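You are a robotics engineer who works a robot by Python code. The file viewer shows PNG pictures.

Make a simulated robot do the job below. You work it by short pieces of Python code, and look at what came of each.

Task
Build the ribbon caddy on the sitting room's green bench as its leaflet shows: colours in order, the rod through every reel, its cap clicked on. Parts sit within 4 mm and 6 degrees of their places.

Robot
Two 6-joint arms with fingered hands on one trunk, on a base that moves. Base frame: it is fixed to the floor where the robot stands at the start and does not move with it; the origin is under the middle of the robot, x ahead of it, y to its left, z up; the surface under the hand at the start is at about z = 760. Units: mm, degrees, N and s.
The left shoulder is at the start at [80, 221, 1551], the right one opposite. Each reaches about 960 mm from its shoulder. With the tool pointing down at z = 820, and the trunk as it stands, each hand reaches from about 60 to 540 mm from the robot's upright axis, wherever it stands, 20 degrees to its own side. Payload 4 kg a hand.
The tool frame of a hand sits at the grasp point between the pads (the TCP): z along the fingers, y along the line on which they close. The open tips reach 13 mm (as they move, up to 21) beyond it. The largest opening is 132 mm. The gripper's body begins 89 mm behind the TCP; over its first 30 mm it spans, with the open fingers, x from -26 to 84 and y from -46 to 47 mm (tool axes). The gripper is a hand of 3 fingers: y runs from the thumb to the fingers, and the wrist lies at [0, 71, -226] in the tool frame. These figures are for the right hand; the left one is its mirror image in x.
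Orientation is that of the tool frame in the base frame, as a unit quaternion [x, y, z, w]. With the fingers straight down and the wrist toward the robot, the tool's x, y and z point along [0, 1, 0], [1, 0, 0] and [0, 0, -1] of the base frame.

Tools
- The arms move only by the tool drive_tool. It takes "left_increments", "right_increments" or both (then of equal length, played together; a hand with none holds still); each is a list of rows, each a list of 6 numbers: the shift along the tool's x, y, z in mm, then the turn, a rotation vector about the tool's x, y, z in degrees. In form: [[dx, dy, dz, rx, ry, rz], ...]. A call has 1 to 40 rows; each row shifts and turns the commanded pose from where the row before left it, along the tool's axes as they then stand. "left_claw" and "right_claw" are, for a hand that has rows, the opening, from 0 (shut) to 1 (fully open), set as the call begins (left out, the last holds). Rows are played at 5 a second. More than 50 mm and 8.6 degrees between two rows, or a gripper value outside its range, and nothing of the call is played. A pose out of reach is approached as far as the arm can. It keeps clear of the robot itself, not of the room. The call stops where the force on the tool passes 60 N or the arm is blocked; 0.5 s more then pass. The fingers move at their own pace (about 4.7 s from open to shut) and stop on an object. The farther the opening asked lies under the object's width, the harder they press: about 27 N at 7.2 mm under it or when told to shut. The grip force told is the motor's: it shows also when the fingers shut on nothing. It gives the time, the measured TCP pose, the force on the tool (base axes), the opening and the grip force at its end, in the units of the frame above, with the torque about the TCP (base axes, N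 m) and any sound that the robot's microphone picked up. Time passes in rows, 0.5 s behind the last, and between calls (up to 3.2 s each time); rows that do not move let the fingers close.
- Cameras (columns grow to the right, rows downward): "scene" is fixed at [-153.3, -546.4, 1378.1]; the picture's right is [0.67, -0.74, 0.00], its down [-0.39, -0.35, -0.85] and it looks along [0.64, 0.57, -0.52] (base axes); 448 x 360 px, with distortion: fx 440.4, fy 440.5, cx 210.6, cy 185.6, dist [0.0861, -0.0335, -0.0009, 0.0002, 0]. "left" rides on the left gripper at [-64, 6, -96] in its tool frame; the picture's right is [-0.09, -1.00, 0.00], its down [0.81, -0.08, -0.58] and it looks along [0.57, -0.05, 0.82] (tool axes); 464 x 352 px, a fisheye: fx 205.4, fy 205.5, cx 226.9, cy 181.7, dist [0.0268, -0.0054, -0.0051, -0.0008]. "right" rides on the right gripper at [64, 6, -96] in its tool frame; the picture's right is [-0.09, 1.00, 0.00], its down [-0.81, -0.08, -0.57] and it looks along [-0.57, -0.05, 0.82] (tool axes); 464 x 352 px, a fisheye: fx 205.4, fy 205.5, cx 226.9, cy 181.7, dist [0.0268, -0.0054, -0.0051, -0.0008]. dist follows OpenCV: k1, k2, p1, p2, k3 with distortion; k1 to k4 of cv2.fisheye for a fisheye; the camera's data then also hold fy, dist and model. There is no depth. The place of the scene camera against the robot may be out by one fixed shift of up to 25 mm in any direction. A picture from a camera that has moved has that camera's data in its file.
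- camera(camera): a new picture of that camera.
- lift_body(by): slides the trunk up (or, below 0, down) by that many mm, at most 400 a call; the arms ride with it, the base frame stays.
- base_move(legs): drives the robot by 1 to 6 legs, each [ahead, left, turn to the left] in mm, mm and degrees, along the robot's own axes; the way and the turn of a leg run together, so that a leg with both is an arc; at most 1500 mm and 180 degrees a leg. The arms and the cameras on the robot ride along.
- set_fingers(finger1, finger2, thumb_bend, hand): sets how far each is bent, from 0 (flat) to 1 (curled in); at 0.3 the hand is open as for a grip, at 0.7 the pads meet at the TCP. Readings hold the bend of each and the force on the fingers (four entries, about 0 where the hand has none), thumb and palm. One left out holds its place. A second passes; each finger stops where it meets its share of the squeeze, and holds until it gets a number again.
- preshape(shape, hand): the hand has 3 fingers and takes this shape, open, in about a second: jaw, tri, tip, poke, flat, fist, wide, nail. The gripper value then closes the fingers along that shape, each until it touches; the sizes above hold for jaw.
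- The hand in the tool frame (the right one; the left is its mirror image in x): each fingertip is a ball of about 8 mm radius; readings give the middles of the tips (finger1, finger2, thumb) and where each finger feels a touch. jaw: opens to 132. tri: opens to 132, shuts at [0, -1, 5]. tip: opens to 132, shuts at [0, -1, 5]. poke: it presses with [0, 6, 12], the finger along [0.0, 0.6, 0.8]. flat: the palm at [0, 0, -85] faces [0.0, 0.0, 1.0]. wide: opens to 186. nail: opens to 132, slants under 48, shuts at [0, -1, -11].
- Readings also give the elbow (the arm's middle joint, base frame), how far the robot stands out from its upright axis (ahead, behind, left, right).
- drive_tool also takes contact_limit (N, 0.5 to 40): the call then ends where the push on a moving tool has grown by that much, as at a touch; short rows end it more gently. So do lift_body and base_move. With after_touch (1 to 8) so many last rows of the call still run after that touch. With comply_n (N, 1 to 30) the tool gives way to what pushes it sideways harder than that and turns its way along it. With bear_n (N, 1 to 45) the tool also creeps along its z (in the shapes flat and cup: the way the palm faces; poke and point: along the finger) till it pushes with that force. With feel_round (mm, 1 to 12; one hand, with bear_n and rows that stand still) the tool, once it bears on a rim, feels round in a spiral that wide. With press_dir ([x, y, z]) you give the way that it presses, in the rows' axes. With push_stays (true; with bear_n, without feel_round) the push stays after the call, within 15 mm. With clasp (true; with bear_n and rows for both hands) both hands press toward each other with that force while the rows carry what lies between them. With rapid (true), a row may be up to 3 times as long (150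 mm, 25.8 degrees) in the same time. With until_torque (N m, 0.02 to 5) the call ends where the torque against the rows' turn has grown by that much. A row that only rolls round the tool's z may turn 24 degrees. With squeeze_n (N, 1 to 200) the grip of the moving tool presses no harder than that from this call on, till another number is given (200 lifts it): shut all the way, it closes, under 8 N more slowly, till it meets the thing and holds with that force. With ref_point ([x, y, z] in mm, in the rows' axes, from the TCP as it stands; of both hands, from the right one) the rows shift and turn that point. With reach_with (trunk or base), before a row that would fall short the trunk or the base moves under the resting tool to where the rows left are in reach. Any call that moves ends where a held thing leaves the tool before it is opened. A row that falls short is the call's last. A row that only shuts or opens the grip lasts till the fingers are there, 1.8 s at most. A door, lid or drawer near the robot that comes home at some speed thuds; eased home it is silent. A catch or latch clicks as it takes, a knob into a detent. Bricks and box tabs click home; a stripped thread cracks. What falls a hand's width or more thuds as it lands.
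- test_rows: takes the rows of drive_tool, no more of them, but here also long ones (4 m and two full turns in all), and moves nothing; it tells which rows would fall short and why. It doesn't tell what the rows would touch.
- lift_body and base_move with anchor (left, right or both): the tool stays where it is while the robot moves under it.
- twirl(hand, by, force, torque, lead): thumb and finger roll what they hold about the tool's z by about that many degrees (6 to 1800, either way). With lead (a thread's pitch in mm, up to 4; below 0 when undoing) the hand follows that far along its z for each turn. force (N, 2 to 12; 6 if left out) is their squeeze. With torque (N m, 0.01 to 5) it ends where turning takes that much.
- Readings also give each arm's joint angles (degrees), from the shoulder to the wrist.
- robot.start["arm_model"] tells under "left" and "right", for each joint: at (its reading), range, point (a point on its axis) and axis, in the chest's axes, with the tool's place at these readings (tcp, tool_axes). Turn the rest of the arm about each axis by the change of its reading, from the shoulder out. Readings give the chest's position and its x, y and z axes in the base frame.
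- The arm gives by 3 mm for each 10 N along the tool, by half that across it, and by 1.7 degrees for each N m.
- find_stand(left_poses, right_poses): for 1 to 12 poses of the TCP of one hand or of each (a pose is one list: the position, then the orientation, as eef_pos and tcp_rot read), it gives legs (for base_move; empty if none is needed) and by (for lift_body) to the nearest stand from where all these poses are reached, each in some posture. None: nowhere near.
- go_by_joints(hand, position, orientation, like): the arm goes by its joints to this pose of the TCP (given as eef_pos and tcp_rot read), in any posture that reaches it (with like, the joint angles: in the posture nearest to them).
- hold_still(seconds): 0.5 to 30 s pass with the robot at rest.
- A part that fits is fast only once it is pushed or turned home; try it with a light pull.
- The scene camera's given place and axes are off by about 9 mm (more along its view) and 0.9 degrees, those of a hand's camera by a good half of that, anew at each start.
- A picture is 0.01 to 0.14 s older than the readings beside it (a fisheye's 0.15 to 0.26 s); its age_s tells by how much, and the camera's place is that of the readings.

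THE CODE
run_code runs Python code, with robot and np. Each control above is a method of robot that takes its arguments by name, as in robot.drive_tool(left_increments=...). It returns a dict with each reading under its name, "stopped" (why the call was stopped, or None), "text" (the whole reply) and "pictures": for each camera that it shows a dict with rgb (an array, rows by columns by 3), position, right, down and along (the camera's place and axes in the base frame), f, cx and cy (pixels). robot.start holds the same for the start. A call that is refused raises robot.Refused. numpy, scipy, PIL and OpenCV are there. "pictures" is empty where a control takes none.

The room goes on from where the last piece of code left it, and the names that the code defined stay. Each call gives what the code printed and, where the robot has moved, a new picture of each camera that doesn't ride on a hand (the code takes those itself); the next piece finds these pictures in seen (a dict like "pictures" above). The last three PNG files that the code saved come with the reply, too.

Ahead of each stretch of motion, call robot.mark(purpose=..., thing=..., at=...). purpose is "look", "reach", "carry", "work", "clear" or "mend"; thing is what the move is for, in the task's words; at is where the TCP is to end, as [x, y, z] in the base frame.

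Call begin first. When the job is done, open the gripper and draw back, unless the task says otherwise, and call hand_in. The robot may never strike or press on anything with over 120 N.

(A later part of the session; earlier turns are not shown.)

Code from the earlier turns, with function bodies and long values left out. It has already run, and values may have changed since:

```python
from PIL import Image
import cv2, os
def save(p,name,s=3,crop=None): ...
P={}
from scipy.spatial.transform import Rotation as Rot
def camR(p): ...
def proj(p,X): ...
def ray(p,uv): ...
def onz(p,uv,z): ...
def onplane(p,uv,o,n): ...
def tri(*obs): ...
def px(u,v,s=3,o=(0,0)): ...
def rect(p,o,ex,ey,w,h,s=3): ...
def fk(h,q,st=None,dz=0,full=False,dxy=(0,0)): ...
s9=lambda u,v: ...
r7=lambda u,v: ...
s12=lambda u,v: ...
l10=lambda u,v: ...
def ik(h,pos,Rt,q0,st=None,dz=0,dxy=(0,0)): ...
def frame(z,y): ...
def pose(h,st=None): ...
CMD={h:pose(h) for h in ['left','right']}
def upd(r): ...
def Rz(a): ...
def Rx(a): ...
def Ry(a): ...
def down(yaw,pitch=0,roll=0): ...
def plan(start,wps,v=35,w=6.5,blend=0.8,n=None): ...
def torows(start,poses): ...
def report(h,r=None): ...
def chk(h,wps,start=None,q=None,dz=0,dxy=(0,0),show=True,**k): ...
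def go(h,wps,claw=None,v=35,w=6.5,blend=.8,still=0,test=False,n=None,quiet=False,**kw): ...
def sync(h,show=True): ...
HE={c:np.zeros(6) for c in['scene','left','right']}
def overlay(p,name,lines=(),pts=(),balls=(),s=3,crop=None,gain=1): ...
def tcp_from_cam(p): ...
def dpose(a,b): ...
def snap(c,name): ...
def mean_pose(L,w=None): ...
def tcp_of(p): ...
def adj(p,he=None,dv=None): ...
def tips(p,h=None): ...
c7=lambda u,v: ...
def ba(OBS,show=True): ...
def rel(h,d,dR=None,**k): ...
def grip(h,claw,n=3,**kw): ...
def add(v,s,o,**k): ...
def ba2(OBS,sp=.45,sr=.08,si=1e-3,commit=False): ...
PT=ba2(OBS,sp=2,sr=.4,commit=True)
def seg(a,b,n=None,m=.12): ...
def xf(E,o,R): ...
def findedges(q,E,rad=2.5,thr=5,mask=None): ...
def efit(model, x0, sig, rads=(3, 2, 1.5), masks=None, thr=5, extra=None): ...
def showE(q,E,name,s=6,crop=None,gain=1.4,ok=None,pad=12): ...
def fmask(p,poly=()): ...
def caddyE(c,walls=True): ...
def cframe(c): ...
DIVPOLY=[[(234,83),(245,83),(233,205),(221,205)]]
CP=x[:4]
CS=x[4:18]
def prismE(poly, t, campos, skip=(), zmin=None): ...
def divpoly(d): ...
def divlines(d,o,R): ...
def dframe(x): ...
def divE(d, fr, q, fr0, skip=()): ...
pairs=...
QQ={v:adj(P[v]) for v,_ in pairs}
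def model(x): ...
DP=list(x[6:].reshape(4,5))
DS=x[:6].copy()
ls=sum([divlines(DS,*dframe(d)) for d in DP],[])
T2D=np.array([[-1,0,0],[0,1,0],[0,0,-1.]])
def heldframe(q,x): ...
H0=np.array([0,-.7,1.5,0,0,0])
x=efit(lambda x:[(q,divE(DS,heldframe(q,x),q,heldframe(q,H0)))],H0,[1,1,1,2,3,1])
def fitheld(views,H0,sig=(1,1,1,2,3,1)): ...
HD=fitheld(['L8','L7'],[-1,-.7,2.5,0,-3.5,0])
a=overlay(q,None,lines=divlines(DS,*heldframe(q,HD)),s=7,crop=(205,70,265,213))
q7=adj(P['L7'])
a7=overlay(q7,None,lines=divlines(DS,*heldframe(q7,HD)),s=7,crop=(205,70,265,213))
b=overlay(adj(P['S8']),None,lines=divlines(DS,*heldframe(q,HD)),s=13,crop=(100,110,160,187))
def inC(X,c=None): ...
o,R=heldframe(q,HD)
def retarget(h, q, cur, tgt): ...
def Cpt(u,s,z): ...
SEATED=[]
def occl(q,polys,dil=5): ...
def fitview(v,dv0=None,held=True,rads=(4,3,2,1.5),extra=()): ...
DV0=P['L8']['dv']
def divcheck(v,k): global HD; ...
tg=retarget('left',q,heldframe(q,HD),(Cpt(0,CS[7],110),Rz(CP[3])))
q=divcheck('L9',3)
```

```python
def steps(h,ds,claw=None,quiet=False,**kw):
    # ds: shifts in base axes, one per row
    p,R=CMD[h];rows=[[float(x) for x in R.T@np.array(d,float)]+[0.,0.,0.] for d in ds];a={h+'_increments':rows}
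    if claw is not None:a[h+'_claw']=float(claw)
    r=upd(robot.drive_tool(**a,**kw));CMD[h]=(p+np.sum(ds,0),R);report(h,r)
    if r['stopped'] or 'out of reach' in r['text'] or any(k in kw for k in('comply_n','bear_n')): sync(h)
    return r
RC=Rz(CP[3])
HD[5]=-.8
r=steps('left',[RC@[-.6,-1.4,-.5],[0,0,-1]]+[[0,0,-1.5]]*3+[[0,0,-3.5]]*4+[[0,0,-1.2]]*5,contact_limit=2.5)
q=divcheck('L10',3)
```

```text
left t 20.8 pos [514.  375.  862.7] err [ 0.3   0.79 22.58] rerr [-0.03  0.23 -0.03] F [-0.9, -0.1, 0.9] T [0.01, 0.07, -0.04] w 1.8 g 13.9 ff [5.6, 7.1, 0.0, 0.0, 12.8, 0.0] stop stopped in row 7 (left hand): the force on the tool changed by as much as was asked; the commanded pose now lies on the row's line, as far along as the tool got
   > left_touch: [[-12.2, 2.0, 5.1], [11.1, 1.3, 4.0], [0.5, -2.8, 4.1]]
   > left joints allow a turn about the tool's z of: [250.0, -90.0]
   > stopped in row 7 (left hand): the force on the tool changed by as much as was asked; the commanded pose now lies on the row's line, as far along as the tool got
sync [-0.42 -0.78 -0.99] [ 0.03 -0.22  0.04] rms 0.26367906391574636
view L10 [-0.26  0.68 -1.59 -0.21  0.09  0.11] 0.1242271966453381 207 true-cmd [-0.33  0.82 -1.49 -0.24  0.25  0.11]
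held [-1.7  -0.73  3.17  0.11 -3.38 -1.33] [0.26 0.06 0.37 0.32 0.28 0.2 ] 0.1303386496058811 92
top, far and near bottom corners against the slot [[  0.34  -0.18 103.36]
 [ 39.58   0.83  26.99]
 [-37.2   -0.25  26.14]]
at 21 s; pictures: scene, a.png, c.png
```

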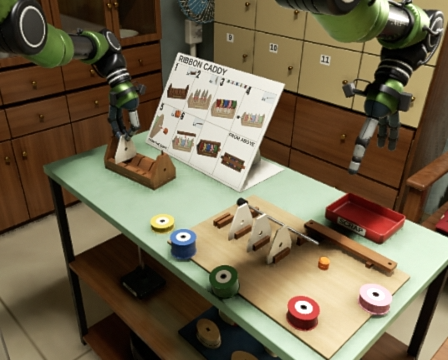

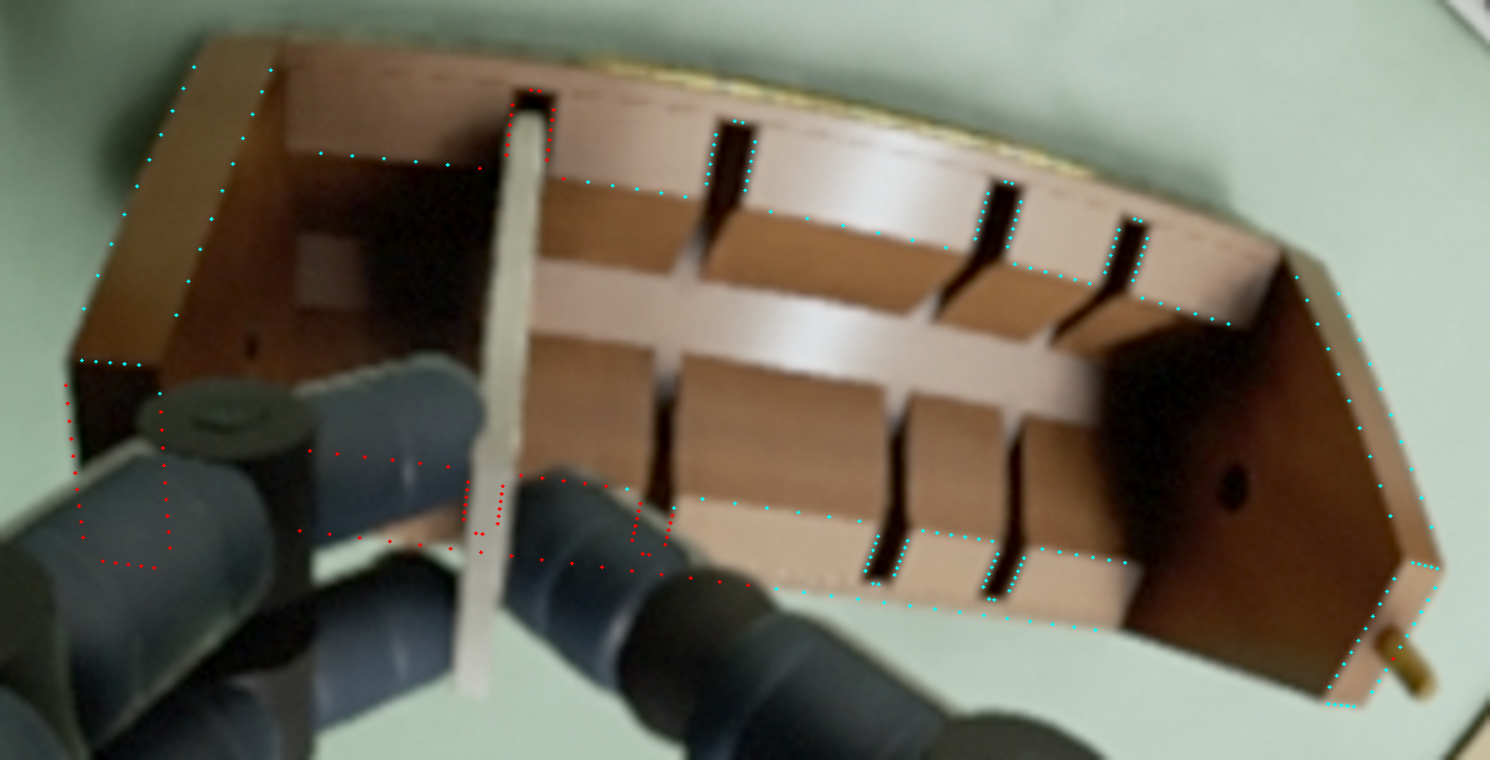

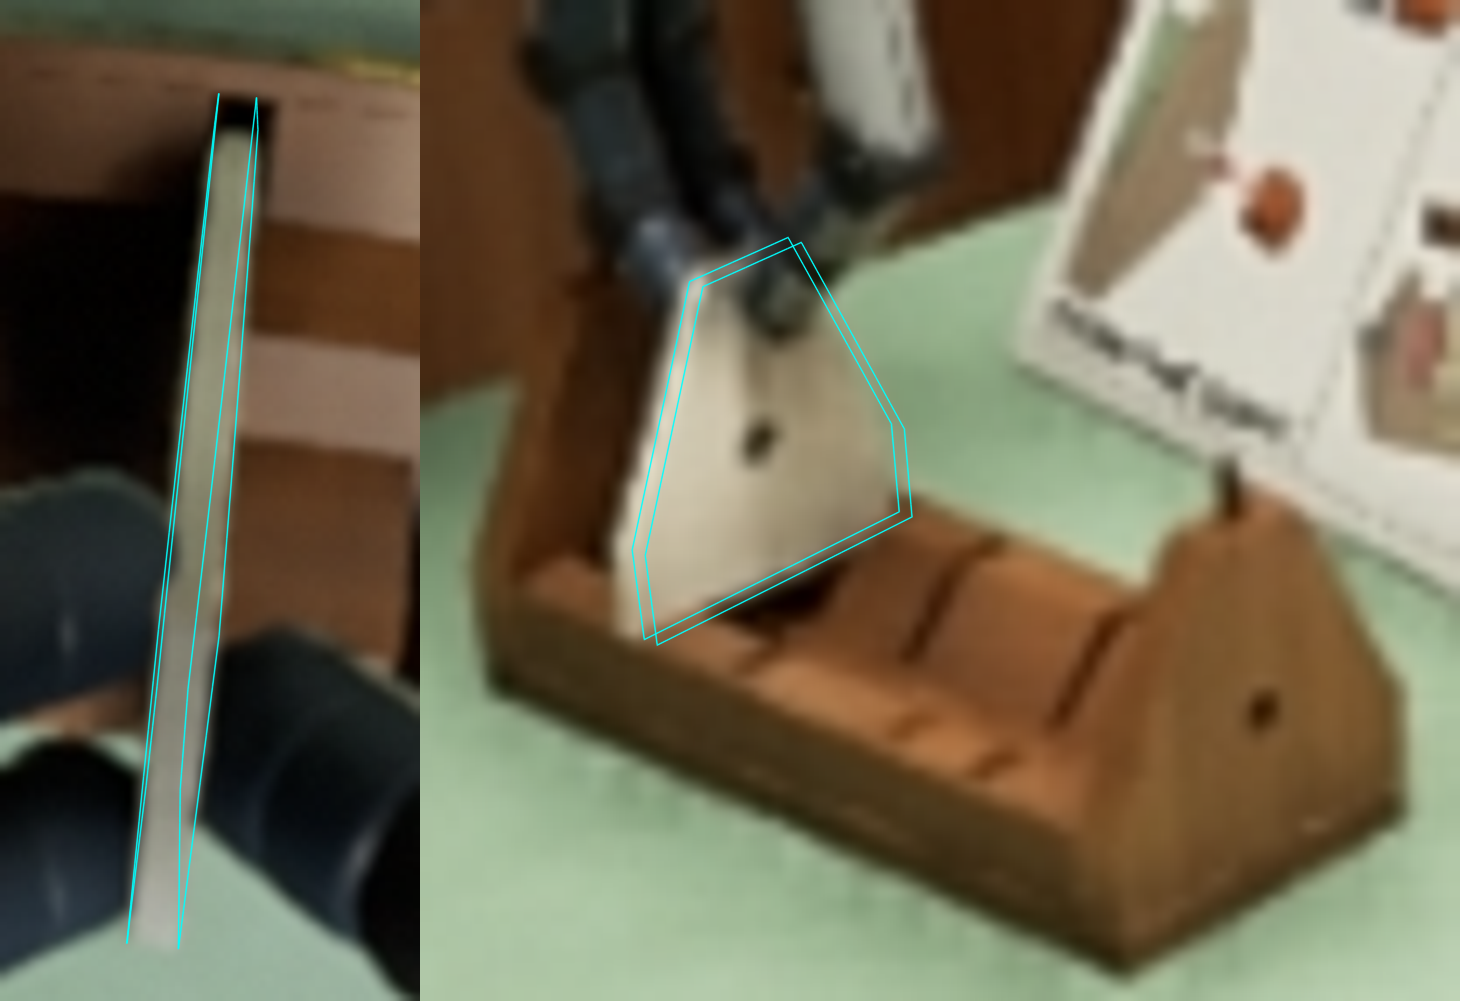

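```python
def snapn(c,name,n=4):
    p=snap(c,name);p['rgb']=np.mean([p['rgb']]+[robot.camera(camera=c)['pictures'][c]['rgb'] for i in range(n-1)],0);return p
def caddylines(c=None,cp=None):
    W,SL,V,sw,s1,s2,s3,s4,L,t,zr,zt,tw,zs=CS;o,R=cframe(CP if cp is None else cp);ls=[]
    for s in(s1,s2,s3,s4):
        for sg in(1,-1):ls.append([[sg*V,s-sw/2,zr],[sg*SL,s-sw/2,zr],[sg*SL,s+sw/2,zr],[sg*V,s+sw/2,zr]])
    for s in(0,L):ls.append([[W,s,0],[W,s,zs],[tw,s,zt],[-tw,s,zt],[-W,s,zs],[-W,s,0],[W,s,0]])
    ls+=[[[-W,0,0],[-W,L,0]],[[-W,t,zr],[-W,L-t,zr]]]
    return [np.array(l)@R.T+o for l in ls]
def caddyES():
    W,SL,V,sw,s1,s2,s3,s4,L,t,zr,zt,tw,zs=CS
    return np.concatenate([seg([W,0,0],[W,0,zs]),seg([W,0,zs],[tw,0,zt]),seg([-W,0,0],[W,0,0]),seg([-W,0,0],[-W,L,0],30),seg([-W,t,zr],[-W,s3,zr],30),seg([-W,L,0],[-W,L,zs]),seg([-W,L,zs],[-30,L,56])])
p=snapn('scene','SL10',6)
E=xf(caddyES(),*cframe(CP));he=efit(lambda x:[(adj(p,x),E)],HE['scene'],[2,2,2,.01,.01,.1]);print(he-HE['scene'],efit.res)
HES=he
q=adj(P['L10']);h=HD.copy();h[5]=1.5;o,R=heldframe(q,h);print(inC([o,o+R@[38.4,0,-76.8],o+R@[-38.4,0,-76.8]])-[0,CS[7],0])
cr=(104,130,144,172)
ims=[overlay(adj(P[v],he),None,lines=l,s=18,crop=cr,gain=1.2) for v,l in[('SL10',caddylines()+divlines(DS,o,R)),('SL10',[]),('SL9',caddylines()),('S8',caddylines())]]
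Image.fromarray(np.concatenate([np.concatenate(ims[:2],1),np.concatenate(ims[2:],1)],0)).save('a.png')
ims=[overlay(adj(P[v]),None,lines=divlines(DS,*dframe(DP[0])) if v in('L5','L6') else [],s=14,crop=(228,72,252,110),gain=1.3) for v in['L5','L6','L8','L10']]
Image.fromarray(np.concatenate(ims,1)).save('b.png')
```

```text
[-0.23 -0.64  1.83  0.    0.   -0.02] 0.12462169555322533
[[  0.34  -0.18 103.36]
 [ 35.77   0.79  25.15]
 [-40.97  -0.32  28.09]]
at 21 s; pictures: a.png, b.png
```

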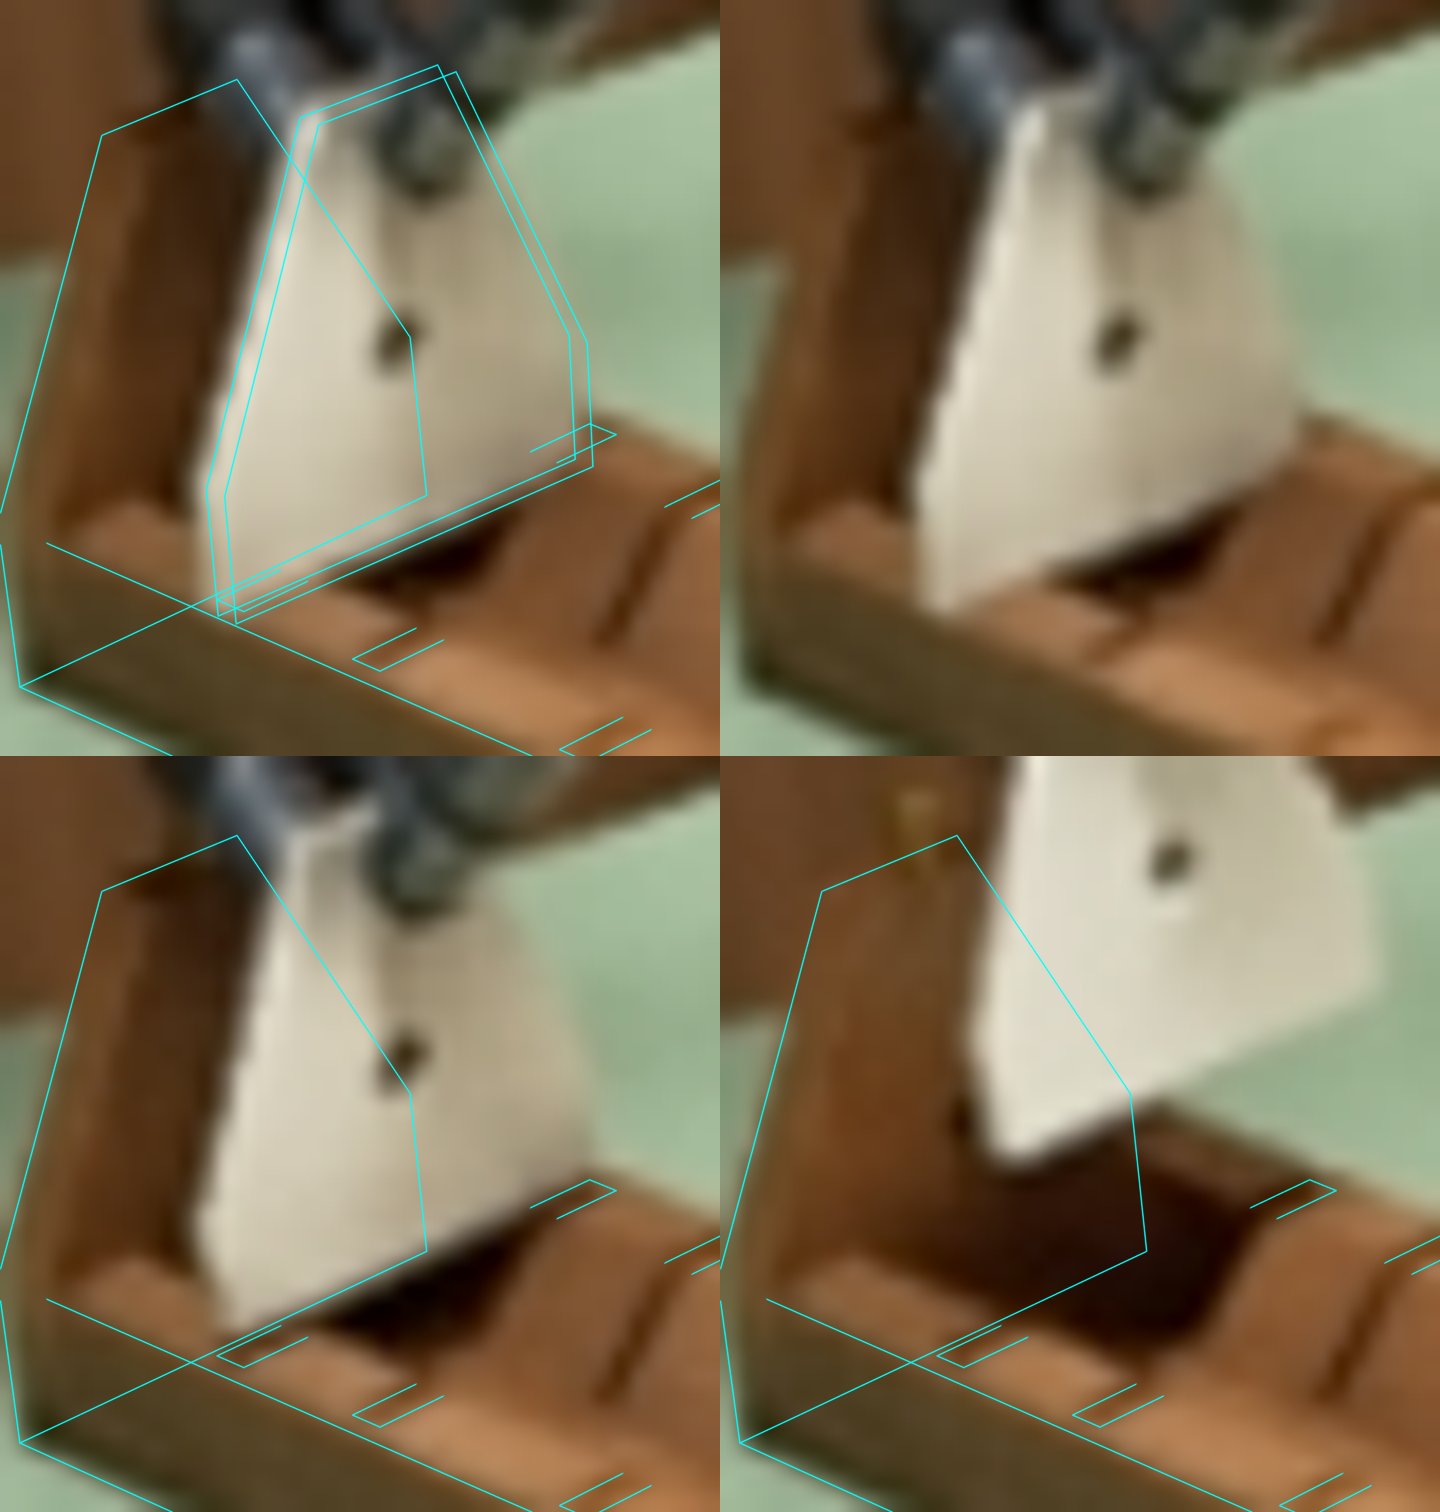

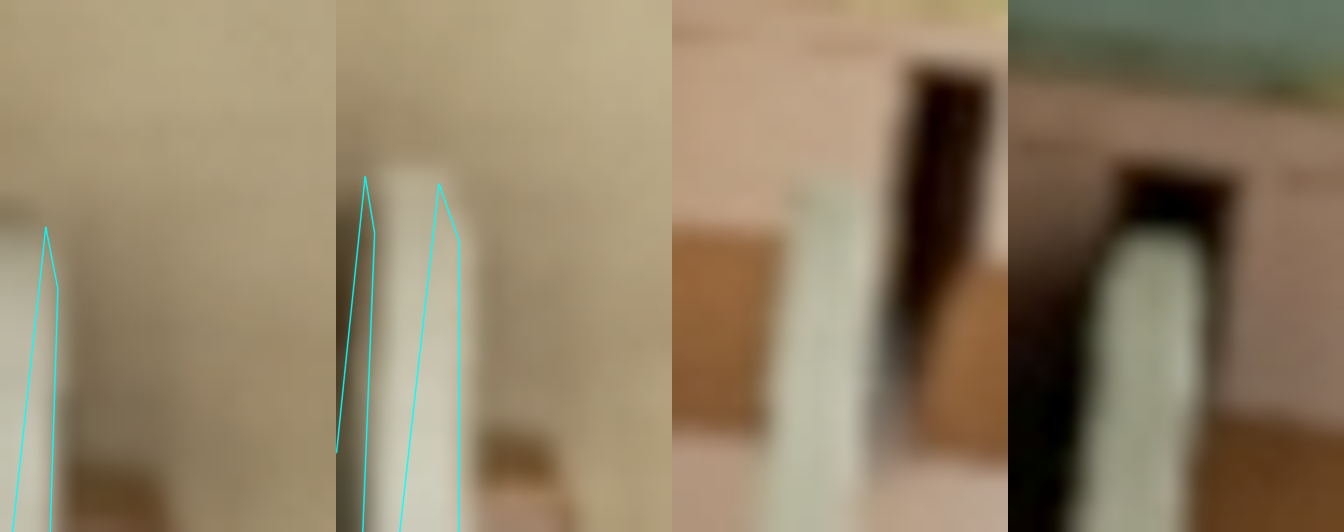

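```python
robot.mark(purpose='mend',thing='first divider',at=[514,374,843])
def about(pose_,pt,dR,d=(0,0,0)): return (pt+dR@(pose_[0]-pt)+np.array(d,float),dR@pose_[1])
def Rc(ax,a): return Rot.from_rotvec(Rz(CP[3])[:,ax]*np.radians(a)).as_matrix()
p0,R0_=CMD['left'];bot=p0+[-3,0,-73]
go('left',[(p0+[0,0,1.2],R0_),about(CMD['left'],bot,Rc(1,-1.2),RC@[3.2,-.6,1.8])],v=2,blend=.4)
p=snapn('left','L11');q,E,ok=fitview('L11');snapn('scene','SL11')
a=overlay(q,None,s=14,crop=(220,72,260,126),gain=1.3);b=overlay(adj(P['SL11'],HES),None,lines=caddylines(),s=18,crop=cr,gain=1.2)
Image.fromarray(np.concatenate([a,b],1)).save('a.png')
```

```text
left t 22.4 pos [515.6 373.8 863.3] err [ 0.32  0.07 -0.26] rerr [ 0.16  0.4  -0.07] F [-0.3, 0.5, 0.7] T [0.02, 0.05, 0.01] w 1.7 g 14.5 ff [5.6, 6.9, 0.0, 0.1, 12.4, 0.1] stop None
   > left_touch: [[-12.2, 2.1, 4.7], [11.5, 0.9, 4.1], [-0.4, -3.2, 3.4]]
   > left joints allow a turn about the tool's z of: [250.0, -90.0]
view L11 [-0.5   0.8  -1.46 -0.21  0.1   0.11] 0.12317817261449762 207 true-cmd [-0.91  0.45 -1.94 -0.12  0.35  0.1 ]
at 22 s; pictures: scene, a.png
```

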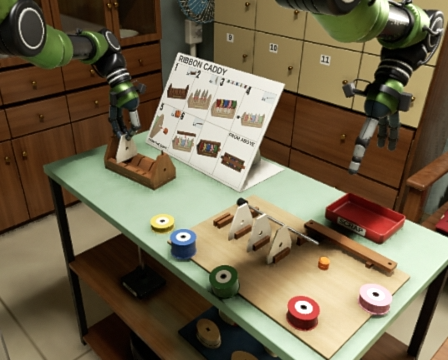

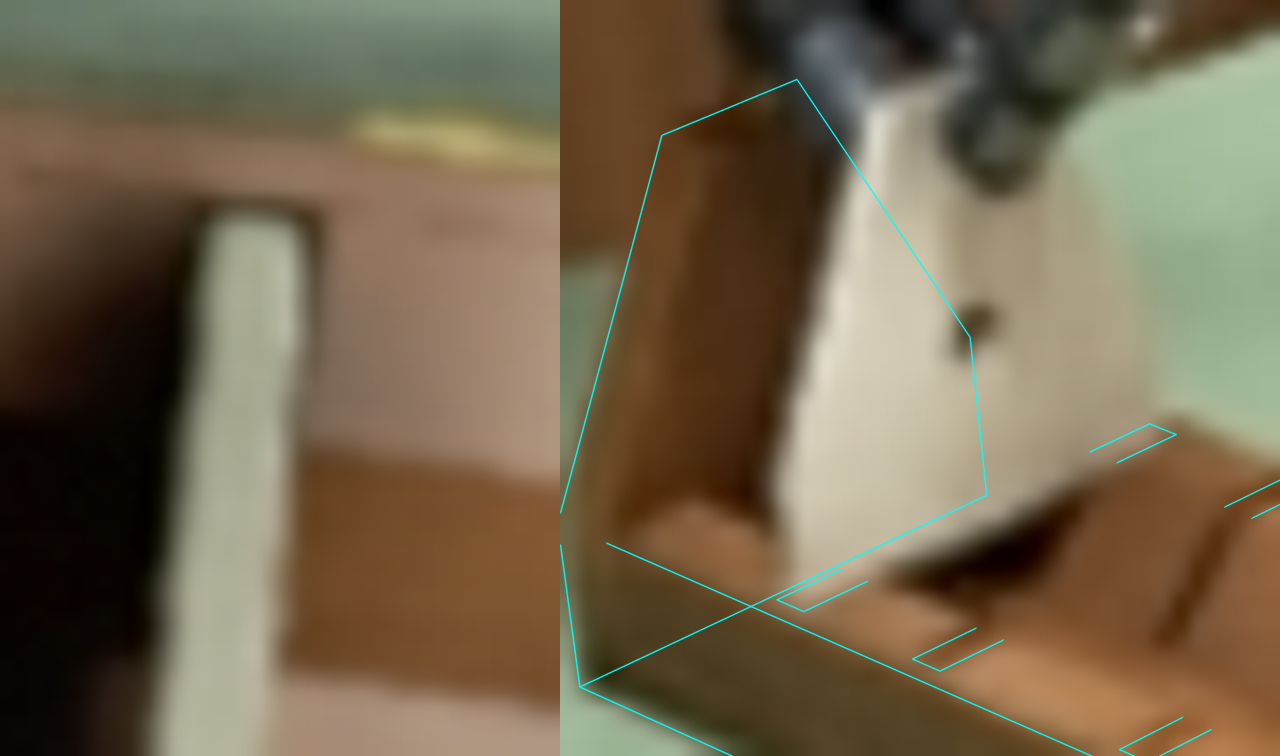

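```python
robot.mark(purpose='carry',thing='first divider',at=[515,374,843])
r=steps('left',[[0,0,-1.5]]*2+[[0,0,-3.]]*5+[[0,0,-1.2]]*5,contact_limit=2.5)
def look2(v):
    p=snapn('left',v);q,E,ok=fitview(v);snapn('scene','S'+v)
    a=overlay(q,None,s=7,crop=(185,70,285,214),gain=1.3);b=overlay(adj(P['S'+v],HES),None,lines=caddylines(),s=14,crop=(100,120,160,192),gain=1.2)
    Image.fromarray(np.concatenate([a,b],1)).save('a.png');return q
q=look2('L12');print(inC(q['T'][0]))
```

```text
left t 23.6 pos [516.  373.3 861.7] err [ 0.72 -0.43 22.14] rerr [ 0.16  0.51 -0.07] F [0.3, 0.3, 2.0] T [-0.02, 0.03, 0.0] w 2.0 g 14.1 ff [6.1, 7.1, 0.0, 0.0, 13.2, 0.0] stop stopped in row 4 (left hand): the force on the tool changed by as much as was asked; the commanded pose now lies on the row's line, as far along as the tool got
   > left_touch: [[-12.2, -0.2, 3.9], [10.7, 0.5, 4.3], [0.5, -3.0, 3.5]]
   > left joints allow a turn about the tool's z of: [250.0, -90.0]
   > stopped in row 4 (left hand): the force on the tool changed by as much as was asked; the commanded pose now lies on the row's line, as far along as the tool got
sync [-0.46  0.26  1.32] [-0.17 -0.51  0.07] rms 0.24340442665968648
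view L12 [-0.11  0.76 -1.79 -0.19  0.09  0.14] 0.12144727858191973 202 true-cmd [ 0.26  0.28 -2.45 -0.07  0.38  0.07]
[  4.47 147.85 100.57]
at 24 s; pictures: scene, a.png
```

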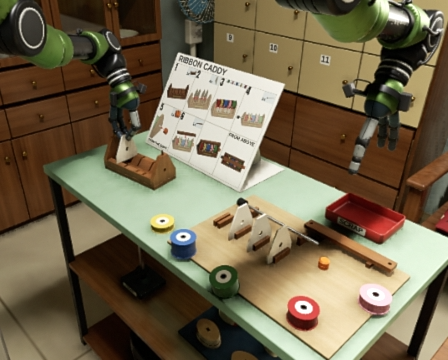

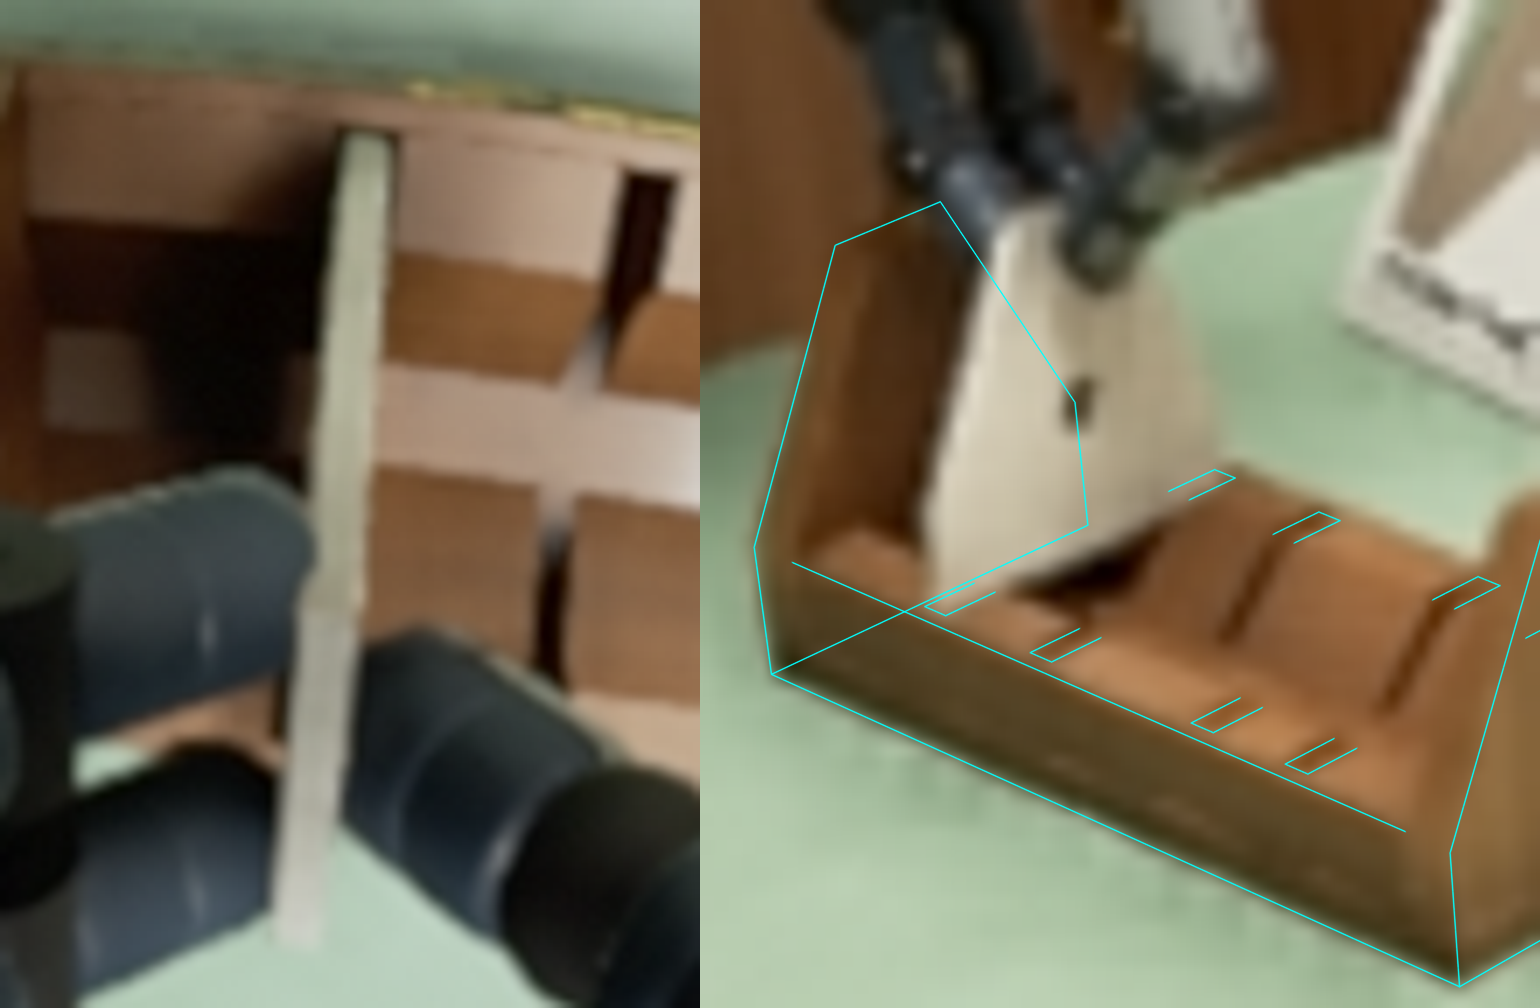

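```python
for v in['L11','L12']:
    h=fitheld([v],[-1.7,-.7,3.1,0,-3.5,1.5],sig=(1,1,1,2,3,.3));q=adj(P[v]);o,R=heldframe(q,h);print(inC([o,o+R@[38.4,0,-76.8],o+R@[-38.4,0,-76.8],q['position']])-[0,CS[7],0])
a=overlay(q,None,lines=caddylines()[:8],s=10,crop=(210,80,255,212),gain=1.5);b=overlay(q,None,s=10,crop=(210,80,255,212),gain=1.5);c=overlay(q,None,lines=divlines(DS,o,R),s=10,crop=(210,80,255,212),gain=1.5)
Image.fromarray(np.concatenate([a,b,c],1)).save('a.png')
a=overlay(adj(P['SL12'],HES),None,lines=caddylines()[:8]+divlines(DS,o,R),s=18,crop=cr,gain=1.2);b=overlay(adj(P['SL12'],HES),None,s=18,crop=cr,gain=1.2)
Image.fromarray(np.concatenate([a,b],1)).save('b.png')
```

```text
held [-2.24 -0.84  1.93  0.03 -3.1   1.16] [0.25 0.06 0.39 0.33 0.27 0.17] 0.13657380628969654 94
[[  0.82  -1.15 103.46]
 [ 38.19   0.32  26.17]
 [-38.6   -0.69  27.18]
 [ 61.37   0.49 190.7 ]]
held [-0.68 -0.8   3.44  0.08 -2.56  2.02] [0.29 0.06 0.39 0.33 0.25 0.19] 0.13990211972865493 92
[[  3.78  -1.62 103.94]
 [ 39.94   0.65  26.09]
 [-36.83  -0.42  28.29]
 [ 62.84  -0.05 189.62]]
at 24 s; pictures: a.png, b.png
```

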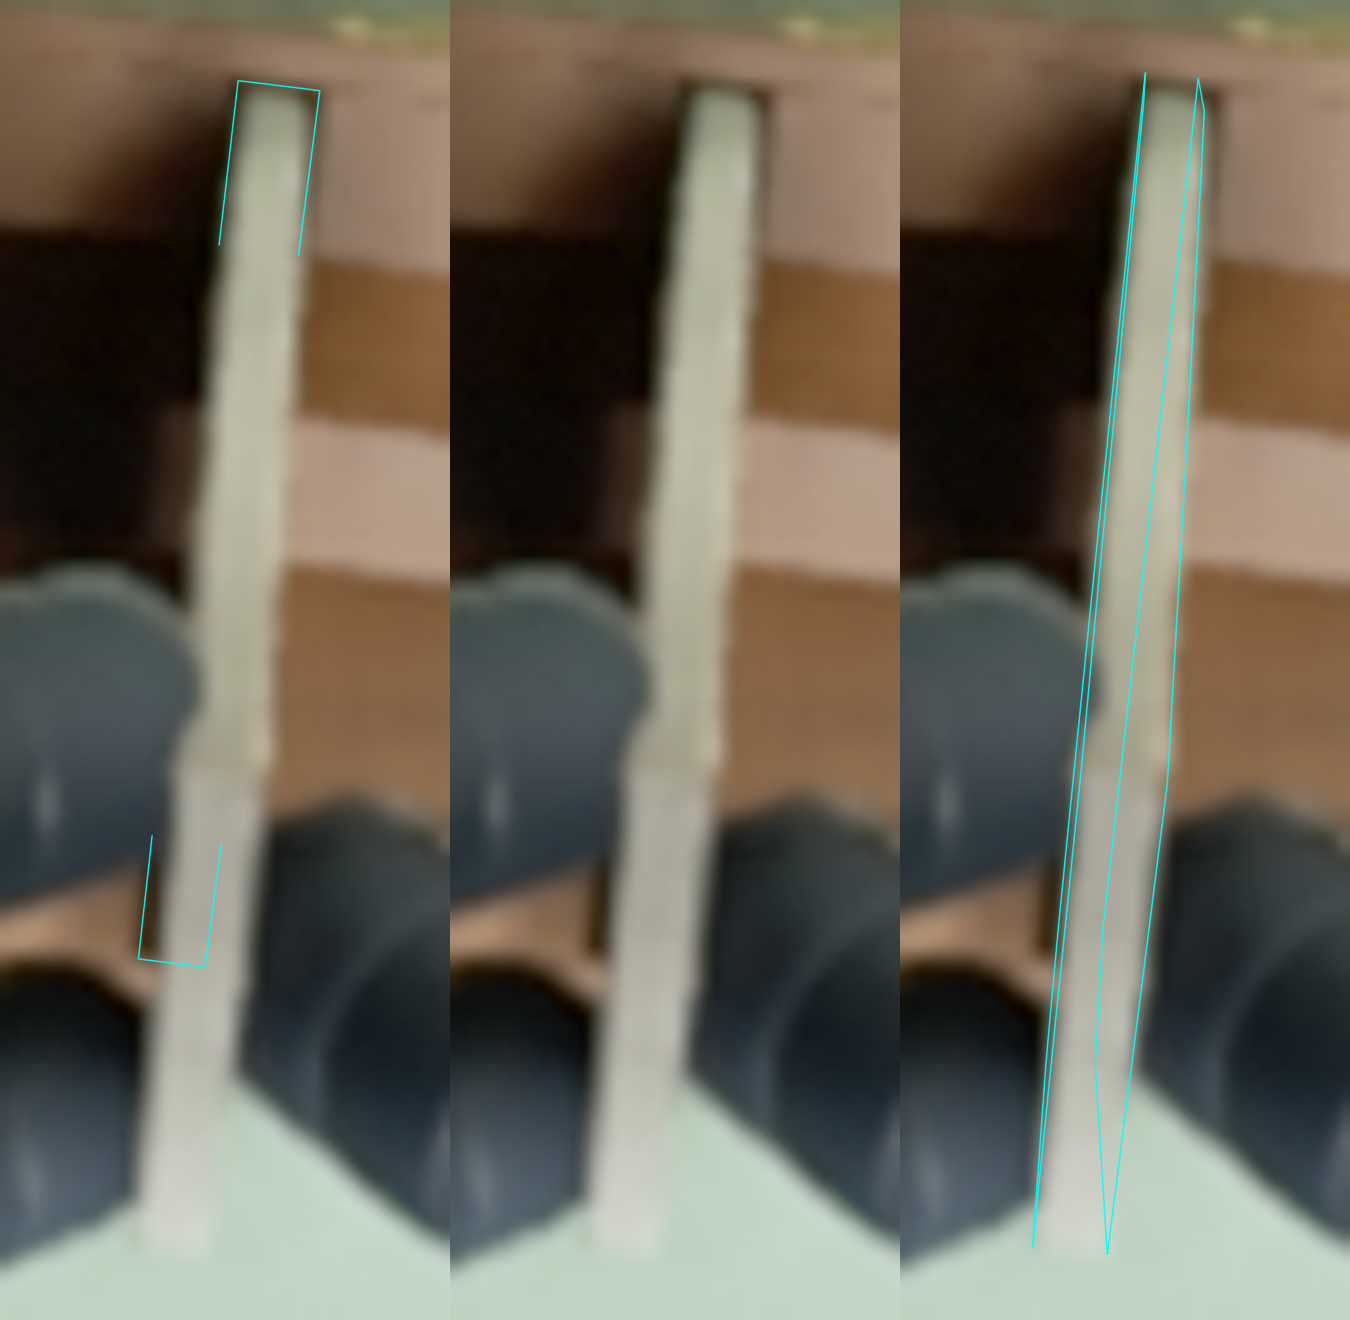

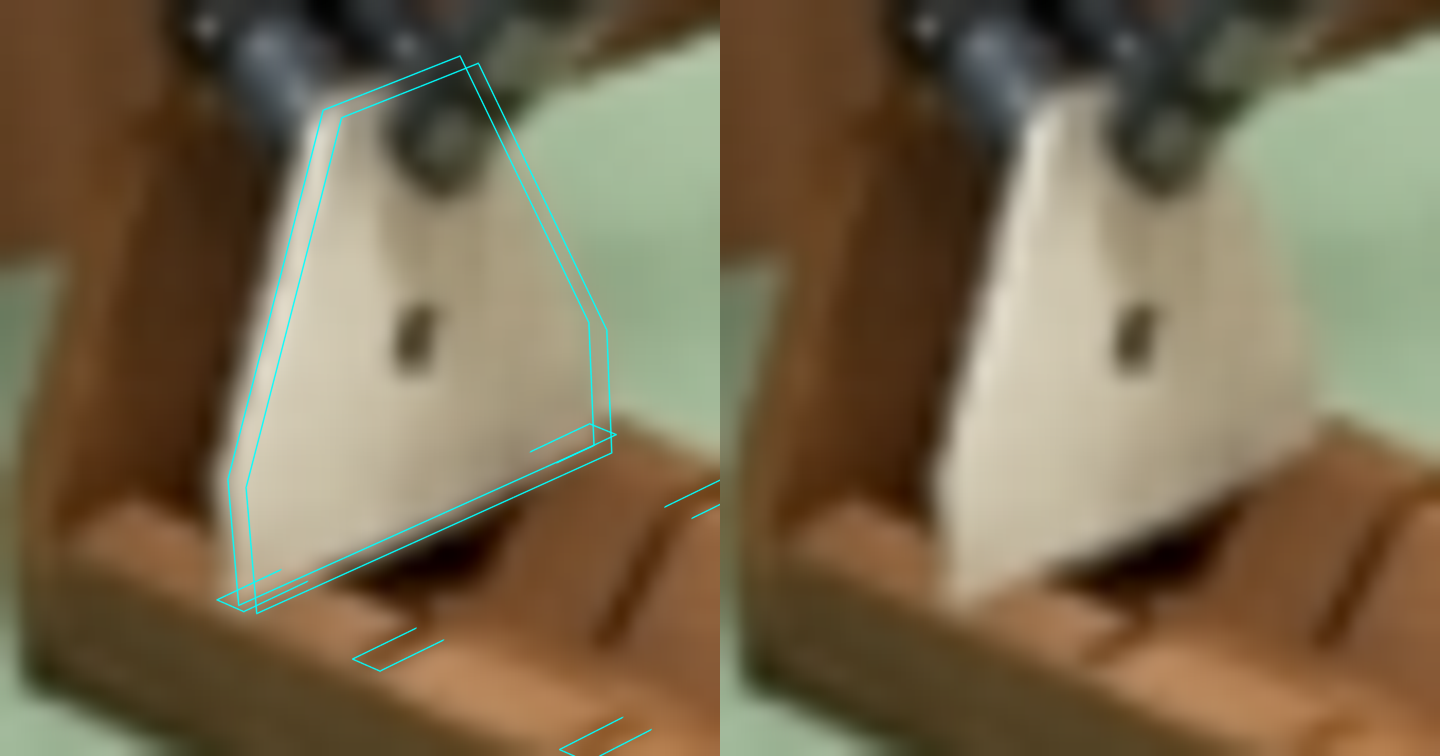

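```python
robot.mark(purpose='mend',thing='first divider',at=[515,374,843])
far=Cpt(39,CS[7],30)
t1=about(CMD['left'],far,Rz(-.9),RC@[.9,.3,1.0])
go('left',[t1],v=2,blend=.3)
r=steps('left',[[0,0,-1.5]]*2+[RC@[-.4,.1,-3.]]*5+[[0,0,-1.2]]*5,contact_limit=3.5)
q=look2('L13');print(inC(q['T'][0]))
```

```text
left t 24.4 pos [516.6 374.3 864.6] err [ 0.23 -0.16  0.58] rerr [0.07 0.07 0.12] F [-0.3, 0.7, 0.7] T [-0.01, 0.04, -0.01] w 2.0 g 14.3 ff [6.2, 6.9, 0.0, 0.1, 13.0, 0.0] stop None
   > left_touch: [[-11.8, 1.5, 4.4], [11.0, 1.3, 4.0], [0.2, -3.1, 4.1]]
   > left joints allow a turn about the tool's z of: [250.0, -100.0]
left t 27.1 pos [515.4 375.1 844.7] err [1.06 0.27 4.68] rerr [ 0.19  0.08 -0.1 ] F [-1.3, -0.3, 1.1] T [0.01, 0.04, 0.01] w 2.3 g 14.0 ff [7.0, 6.8, 0.1, 0.0, 13.6, 0.1] stop stopped in row 11 (left hand): the force on the tool changed by as much as was asked; the commanded pose now lies on the row's line, as far along as the tool got
   > left_touch: [[-12.0, 1.0, 4.4], [11.1, 1.1, 3.6], [-0.2, -3.0, 2.7]]
   > left joints allow a turn about the tool's z of: [250.0, -100.0]
   > stopped in row 11 (left hand): the force on the tool changed by as much as was asked; the commanded pose now lies on the row's line, as far along as the tool got
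sync [-0.89 -0.29 -0.33] [-0.2  -0.08  0.11] rms 0.27143871235847084
view L13 [-0.8   0.04 -1.67 -0.12 -0.05  0.13] 0.12281515822474082 199 true-cmd [-0.88 -0.09 -1.28  0.01 -0.01  0.08]
[  2.36 148.87  83.09]
at 27 s; pictures: scene, a.png
```

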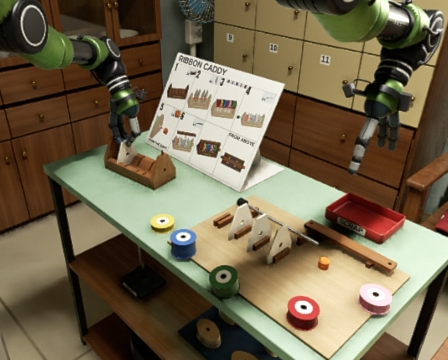

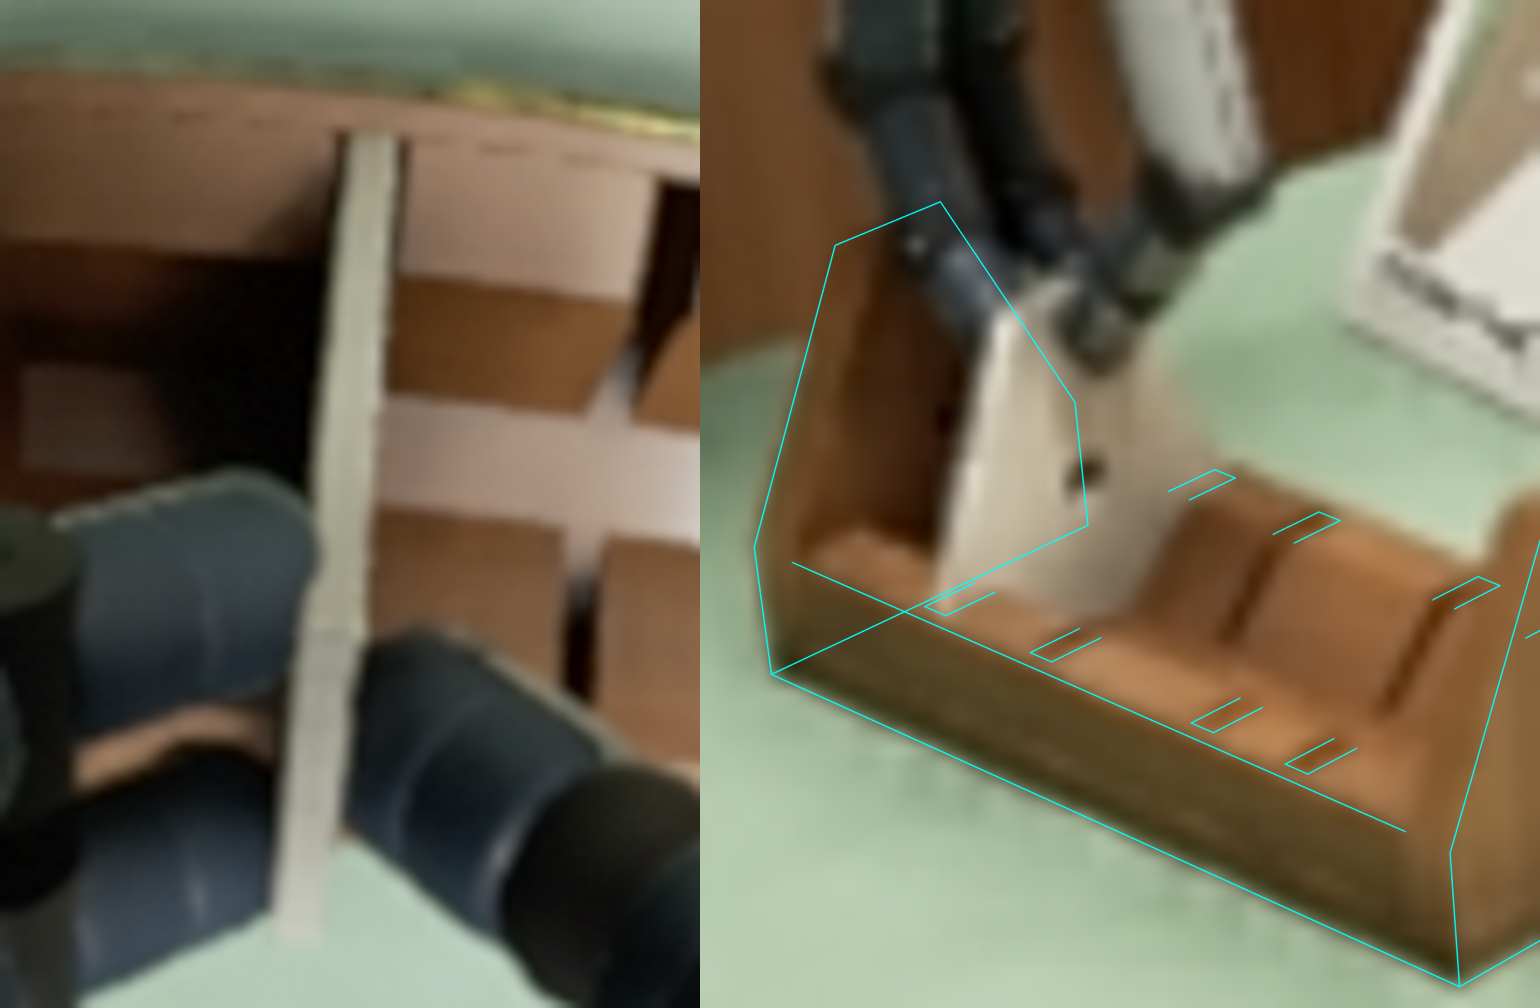

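```python
q=adj(P['L8']);o,R=q['T']
for n,uv,x in[('f dist',(535,450),-21),('f dist rim',(485,455),-21),('f mid',(355,568),-23),('f mid rim',(283,580),-23),('t dist',(820,590),-5),('t base',(1022,680),-11),('t base rim',(1087,700),-11)]:
    print(n,R.T@(onplane(q,px(*uv),o+R[:,0]*x,R[:,0])-o))
SEATCMD=CMD['left'];print(inC(SEATCMD[0]),np.degrees(Rot.from_matrix(SEATCMD[1]@down(90+CP[3]).T).as_rotvec()))
robot.mark(purpose='clear',thing='first divider',at=[515,374,900])
p0,R0_=CMD['left']
steps('left',[[0,0,0],[0,0,0],[0,0,2],[0,0,6],[0,0,12],[0,0,18],[0,-6,14],[0,-8,6]],claw=.1)
SEATED.append(3)
p=snap('left','L14');save(p,'a.png')
robot.mark(purpose='reach',thing='second divider',at=[478,-74,842])
d=DP[1]
go('left',[([510,250,915],down(92)),([485,0,900],down(87)),([d[0],d[1]+.7,880],down(90+d[3])),([d[0],d[1]+.7,862],None,15)],claw=.12,v=45)
def divpick(v,i):
    p=snap('left',v);q=adj(p);d0=np.r_[DP[i]];best=None
    E=np.concatenate([seg([-DS[0],s*DS[5]/2,0],[DS[0],s*DS[5]/2,0],14) for s in(1,-1)]+[seg([DS[0],s*DS[5]/2,0],[DS[1],s*DS[5]/2,-DS[2]],24,.05) for s in(1,-1)]+[seg([u,-2,z],[u,2,z],6,.35) for u,z in[(-DS[0],0),(DS[0],0),(DS[3],-DS[4])]])
    for dy in(-2,0,2):
        x=efit(lambda x:[(q,xf(E,*dframe(x)))],d0+[0,dy,0,0,0],[2,2,.5,1,1.5],rads=(4,2.5,1.5));sc=efit.n/(efit.res+.25)
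        if best is None or sc>best[0]:best=(sc,x,efit.res,efit.n)
    x=best[1];print('divider',x,'prior',d0,best[2:],'true-cmd',dpose(q['T'],p['cmd']))
    overlay(q,'b.png',lines=divlines(DS,*dframe(x)),s=6,crop=(170,50,330,220),gain=1.3)
    return x-np.r_[q['T'][0]-p['cmd'][0],0,0]
x=divpick('L15',1)
```

```text
f dist [-21.    22.44 -13.42]
f dist rim [-21.    28.94 -15.75]
f mid [-23.    34.6  -44.56]
f mid rim [-23.    41.64 -47.5 ]
t dist [ -5.   -19.51 -19.47]
t base [-11.   -40.51 -42.83]
t base rim [-11.   -49.28 -46.51]
[  3.24 148.91  84.37] [ 3.95 -0.51 -0.27]
left t 30.0 pos [514.9 361.3 902. ] err [ 0.39  0.49 -0.37] rerr [ 0.2  -0.03 -0.11] F [-0.1, 0.3, -0.1] T [0.01, 0.0, 0.01] w 14.2 g 0.0 ff [0.0, 0.1, 0.0, 0.0, 0.0, 0.0] stop None
   > left joints allow a turn about the tool's z of: [40.0, -90.0]
left t 33.7 pos [477.9 -75.9 861.8] err [ 0.02 -2.25 -0.2 ] rerr [0.   0.   0.06] F [0.1, 0.0, -0.2] T [-0.04, -0.02, 0.02] w 17.5 g 0.0 ff [0.0, 0.1, 0.1, 0.0, 0.0, 0.0] stop None
   > left joints allow a turn about the tool's z of: [80.0, -50.0]
divider [477.95 -73.07 843.34  -4.23  -0.18] prior [477.88 -74.35 842.86  -4.53   0.42] (np.float64(0.24575772839791687), 94) true-cmd [-0.27 -1.33 -0.24  0.02 -0.    0.04]
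at 34 s; pictures: scene, a.png, b.png
```

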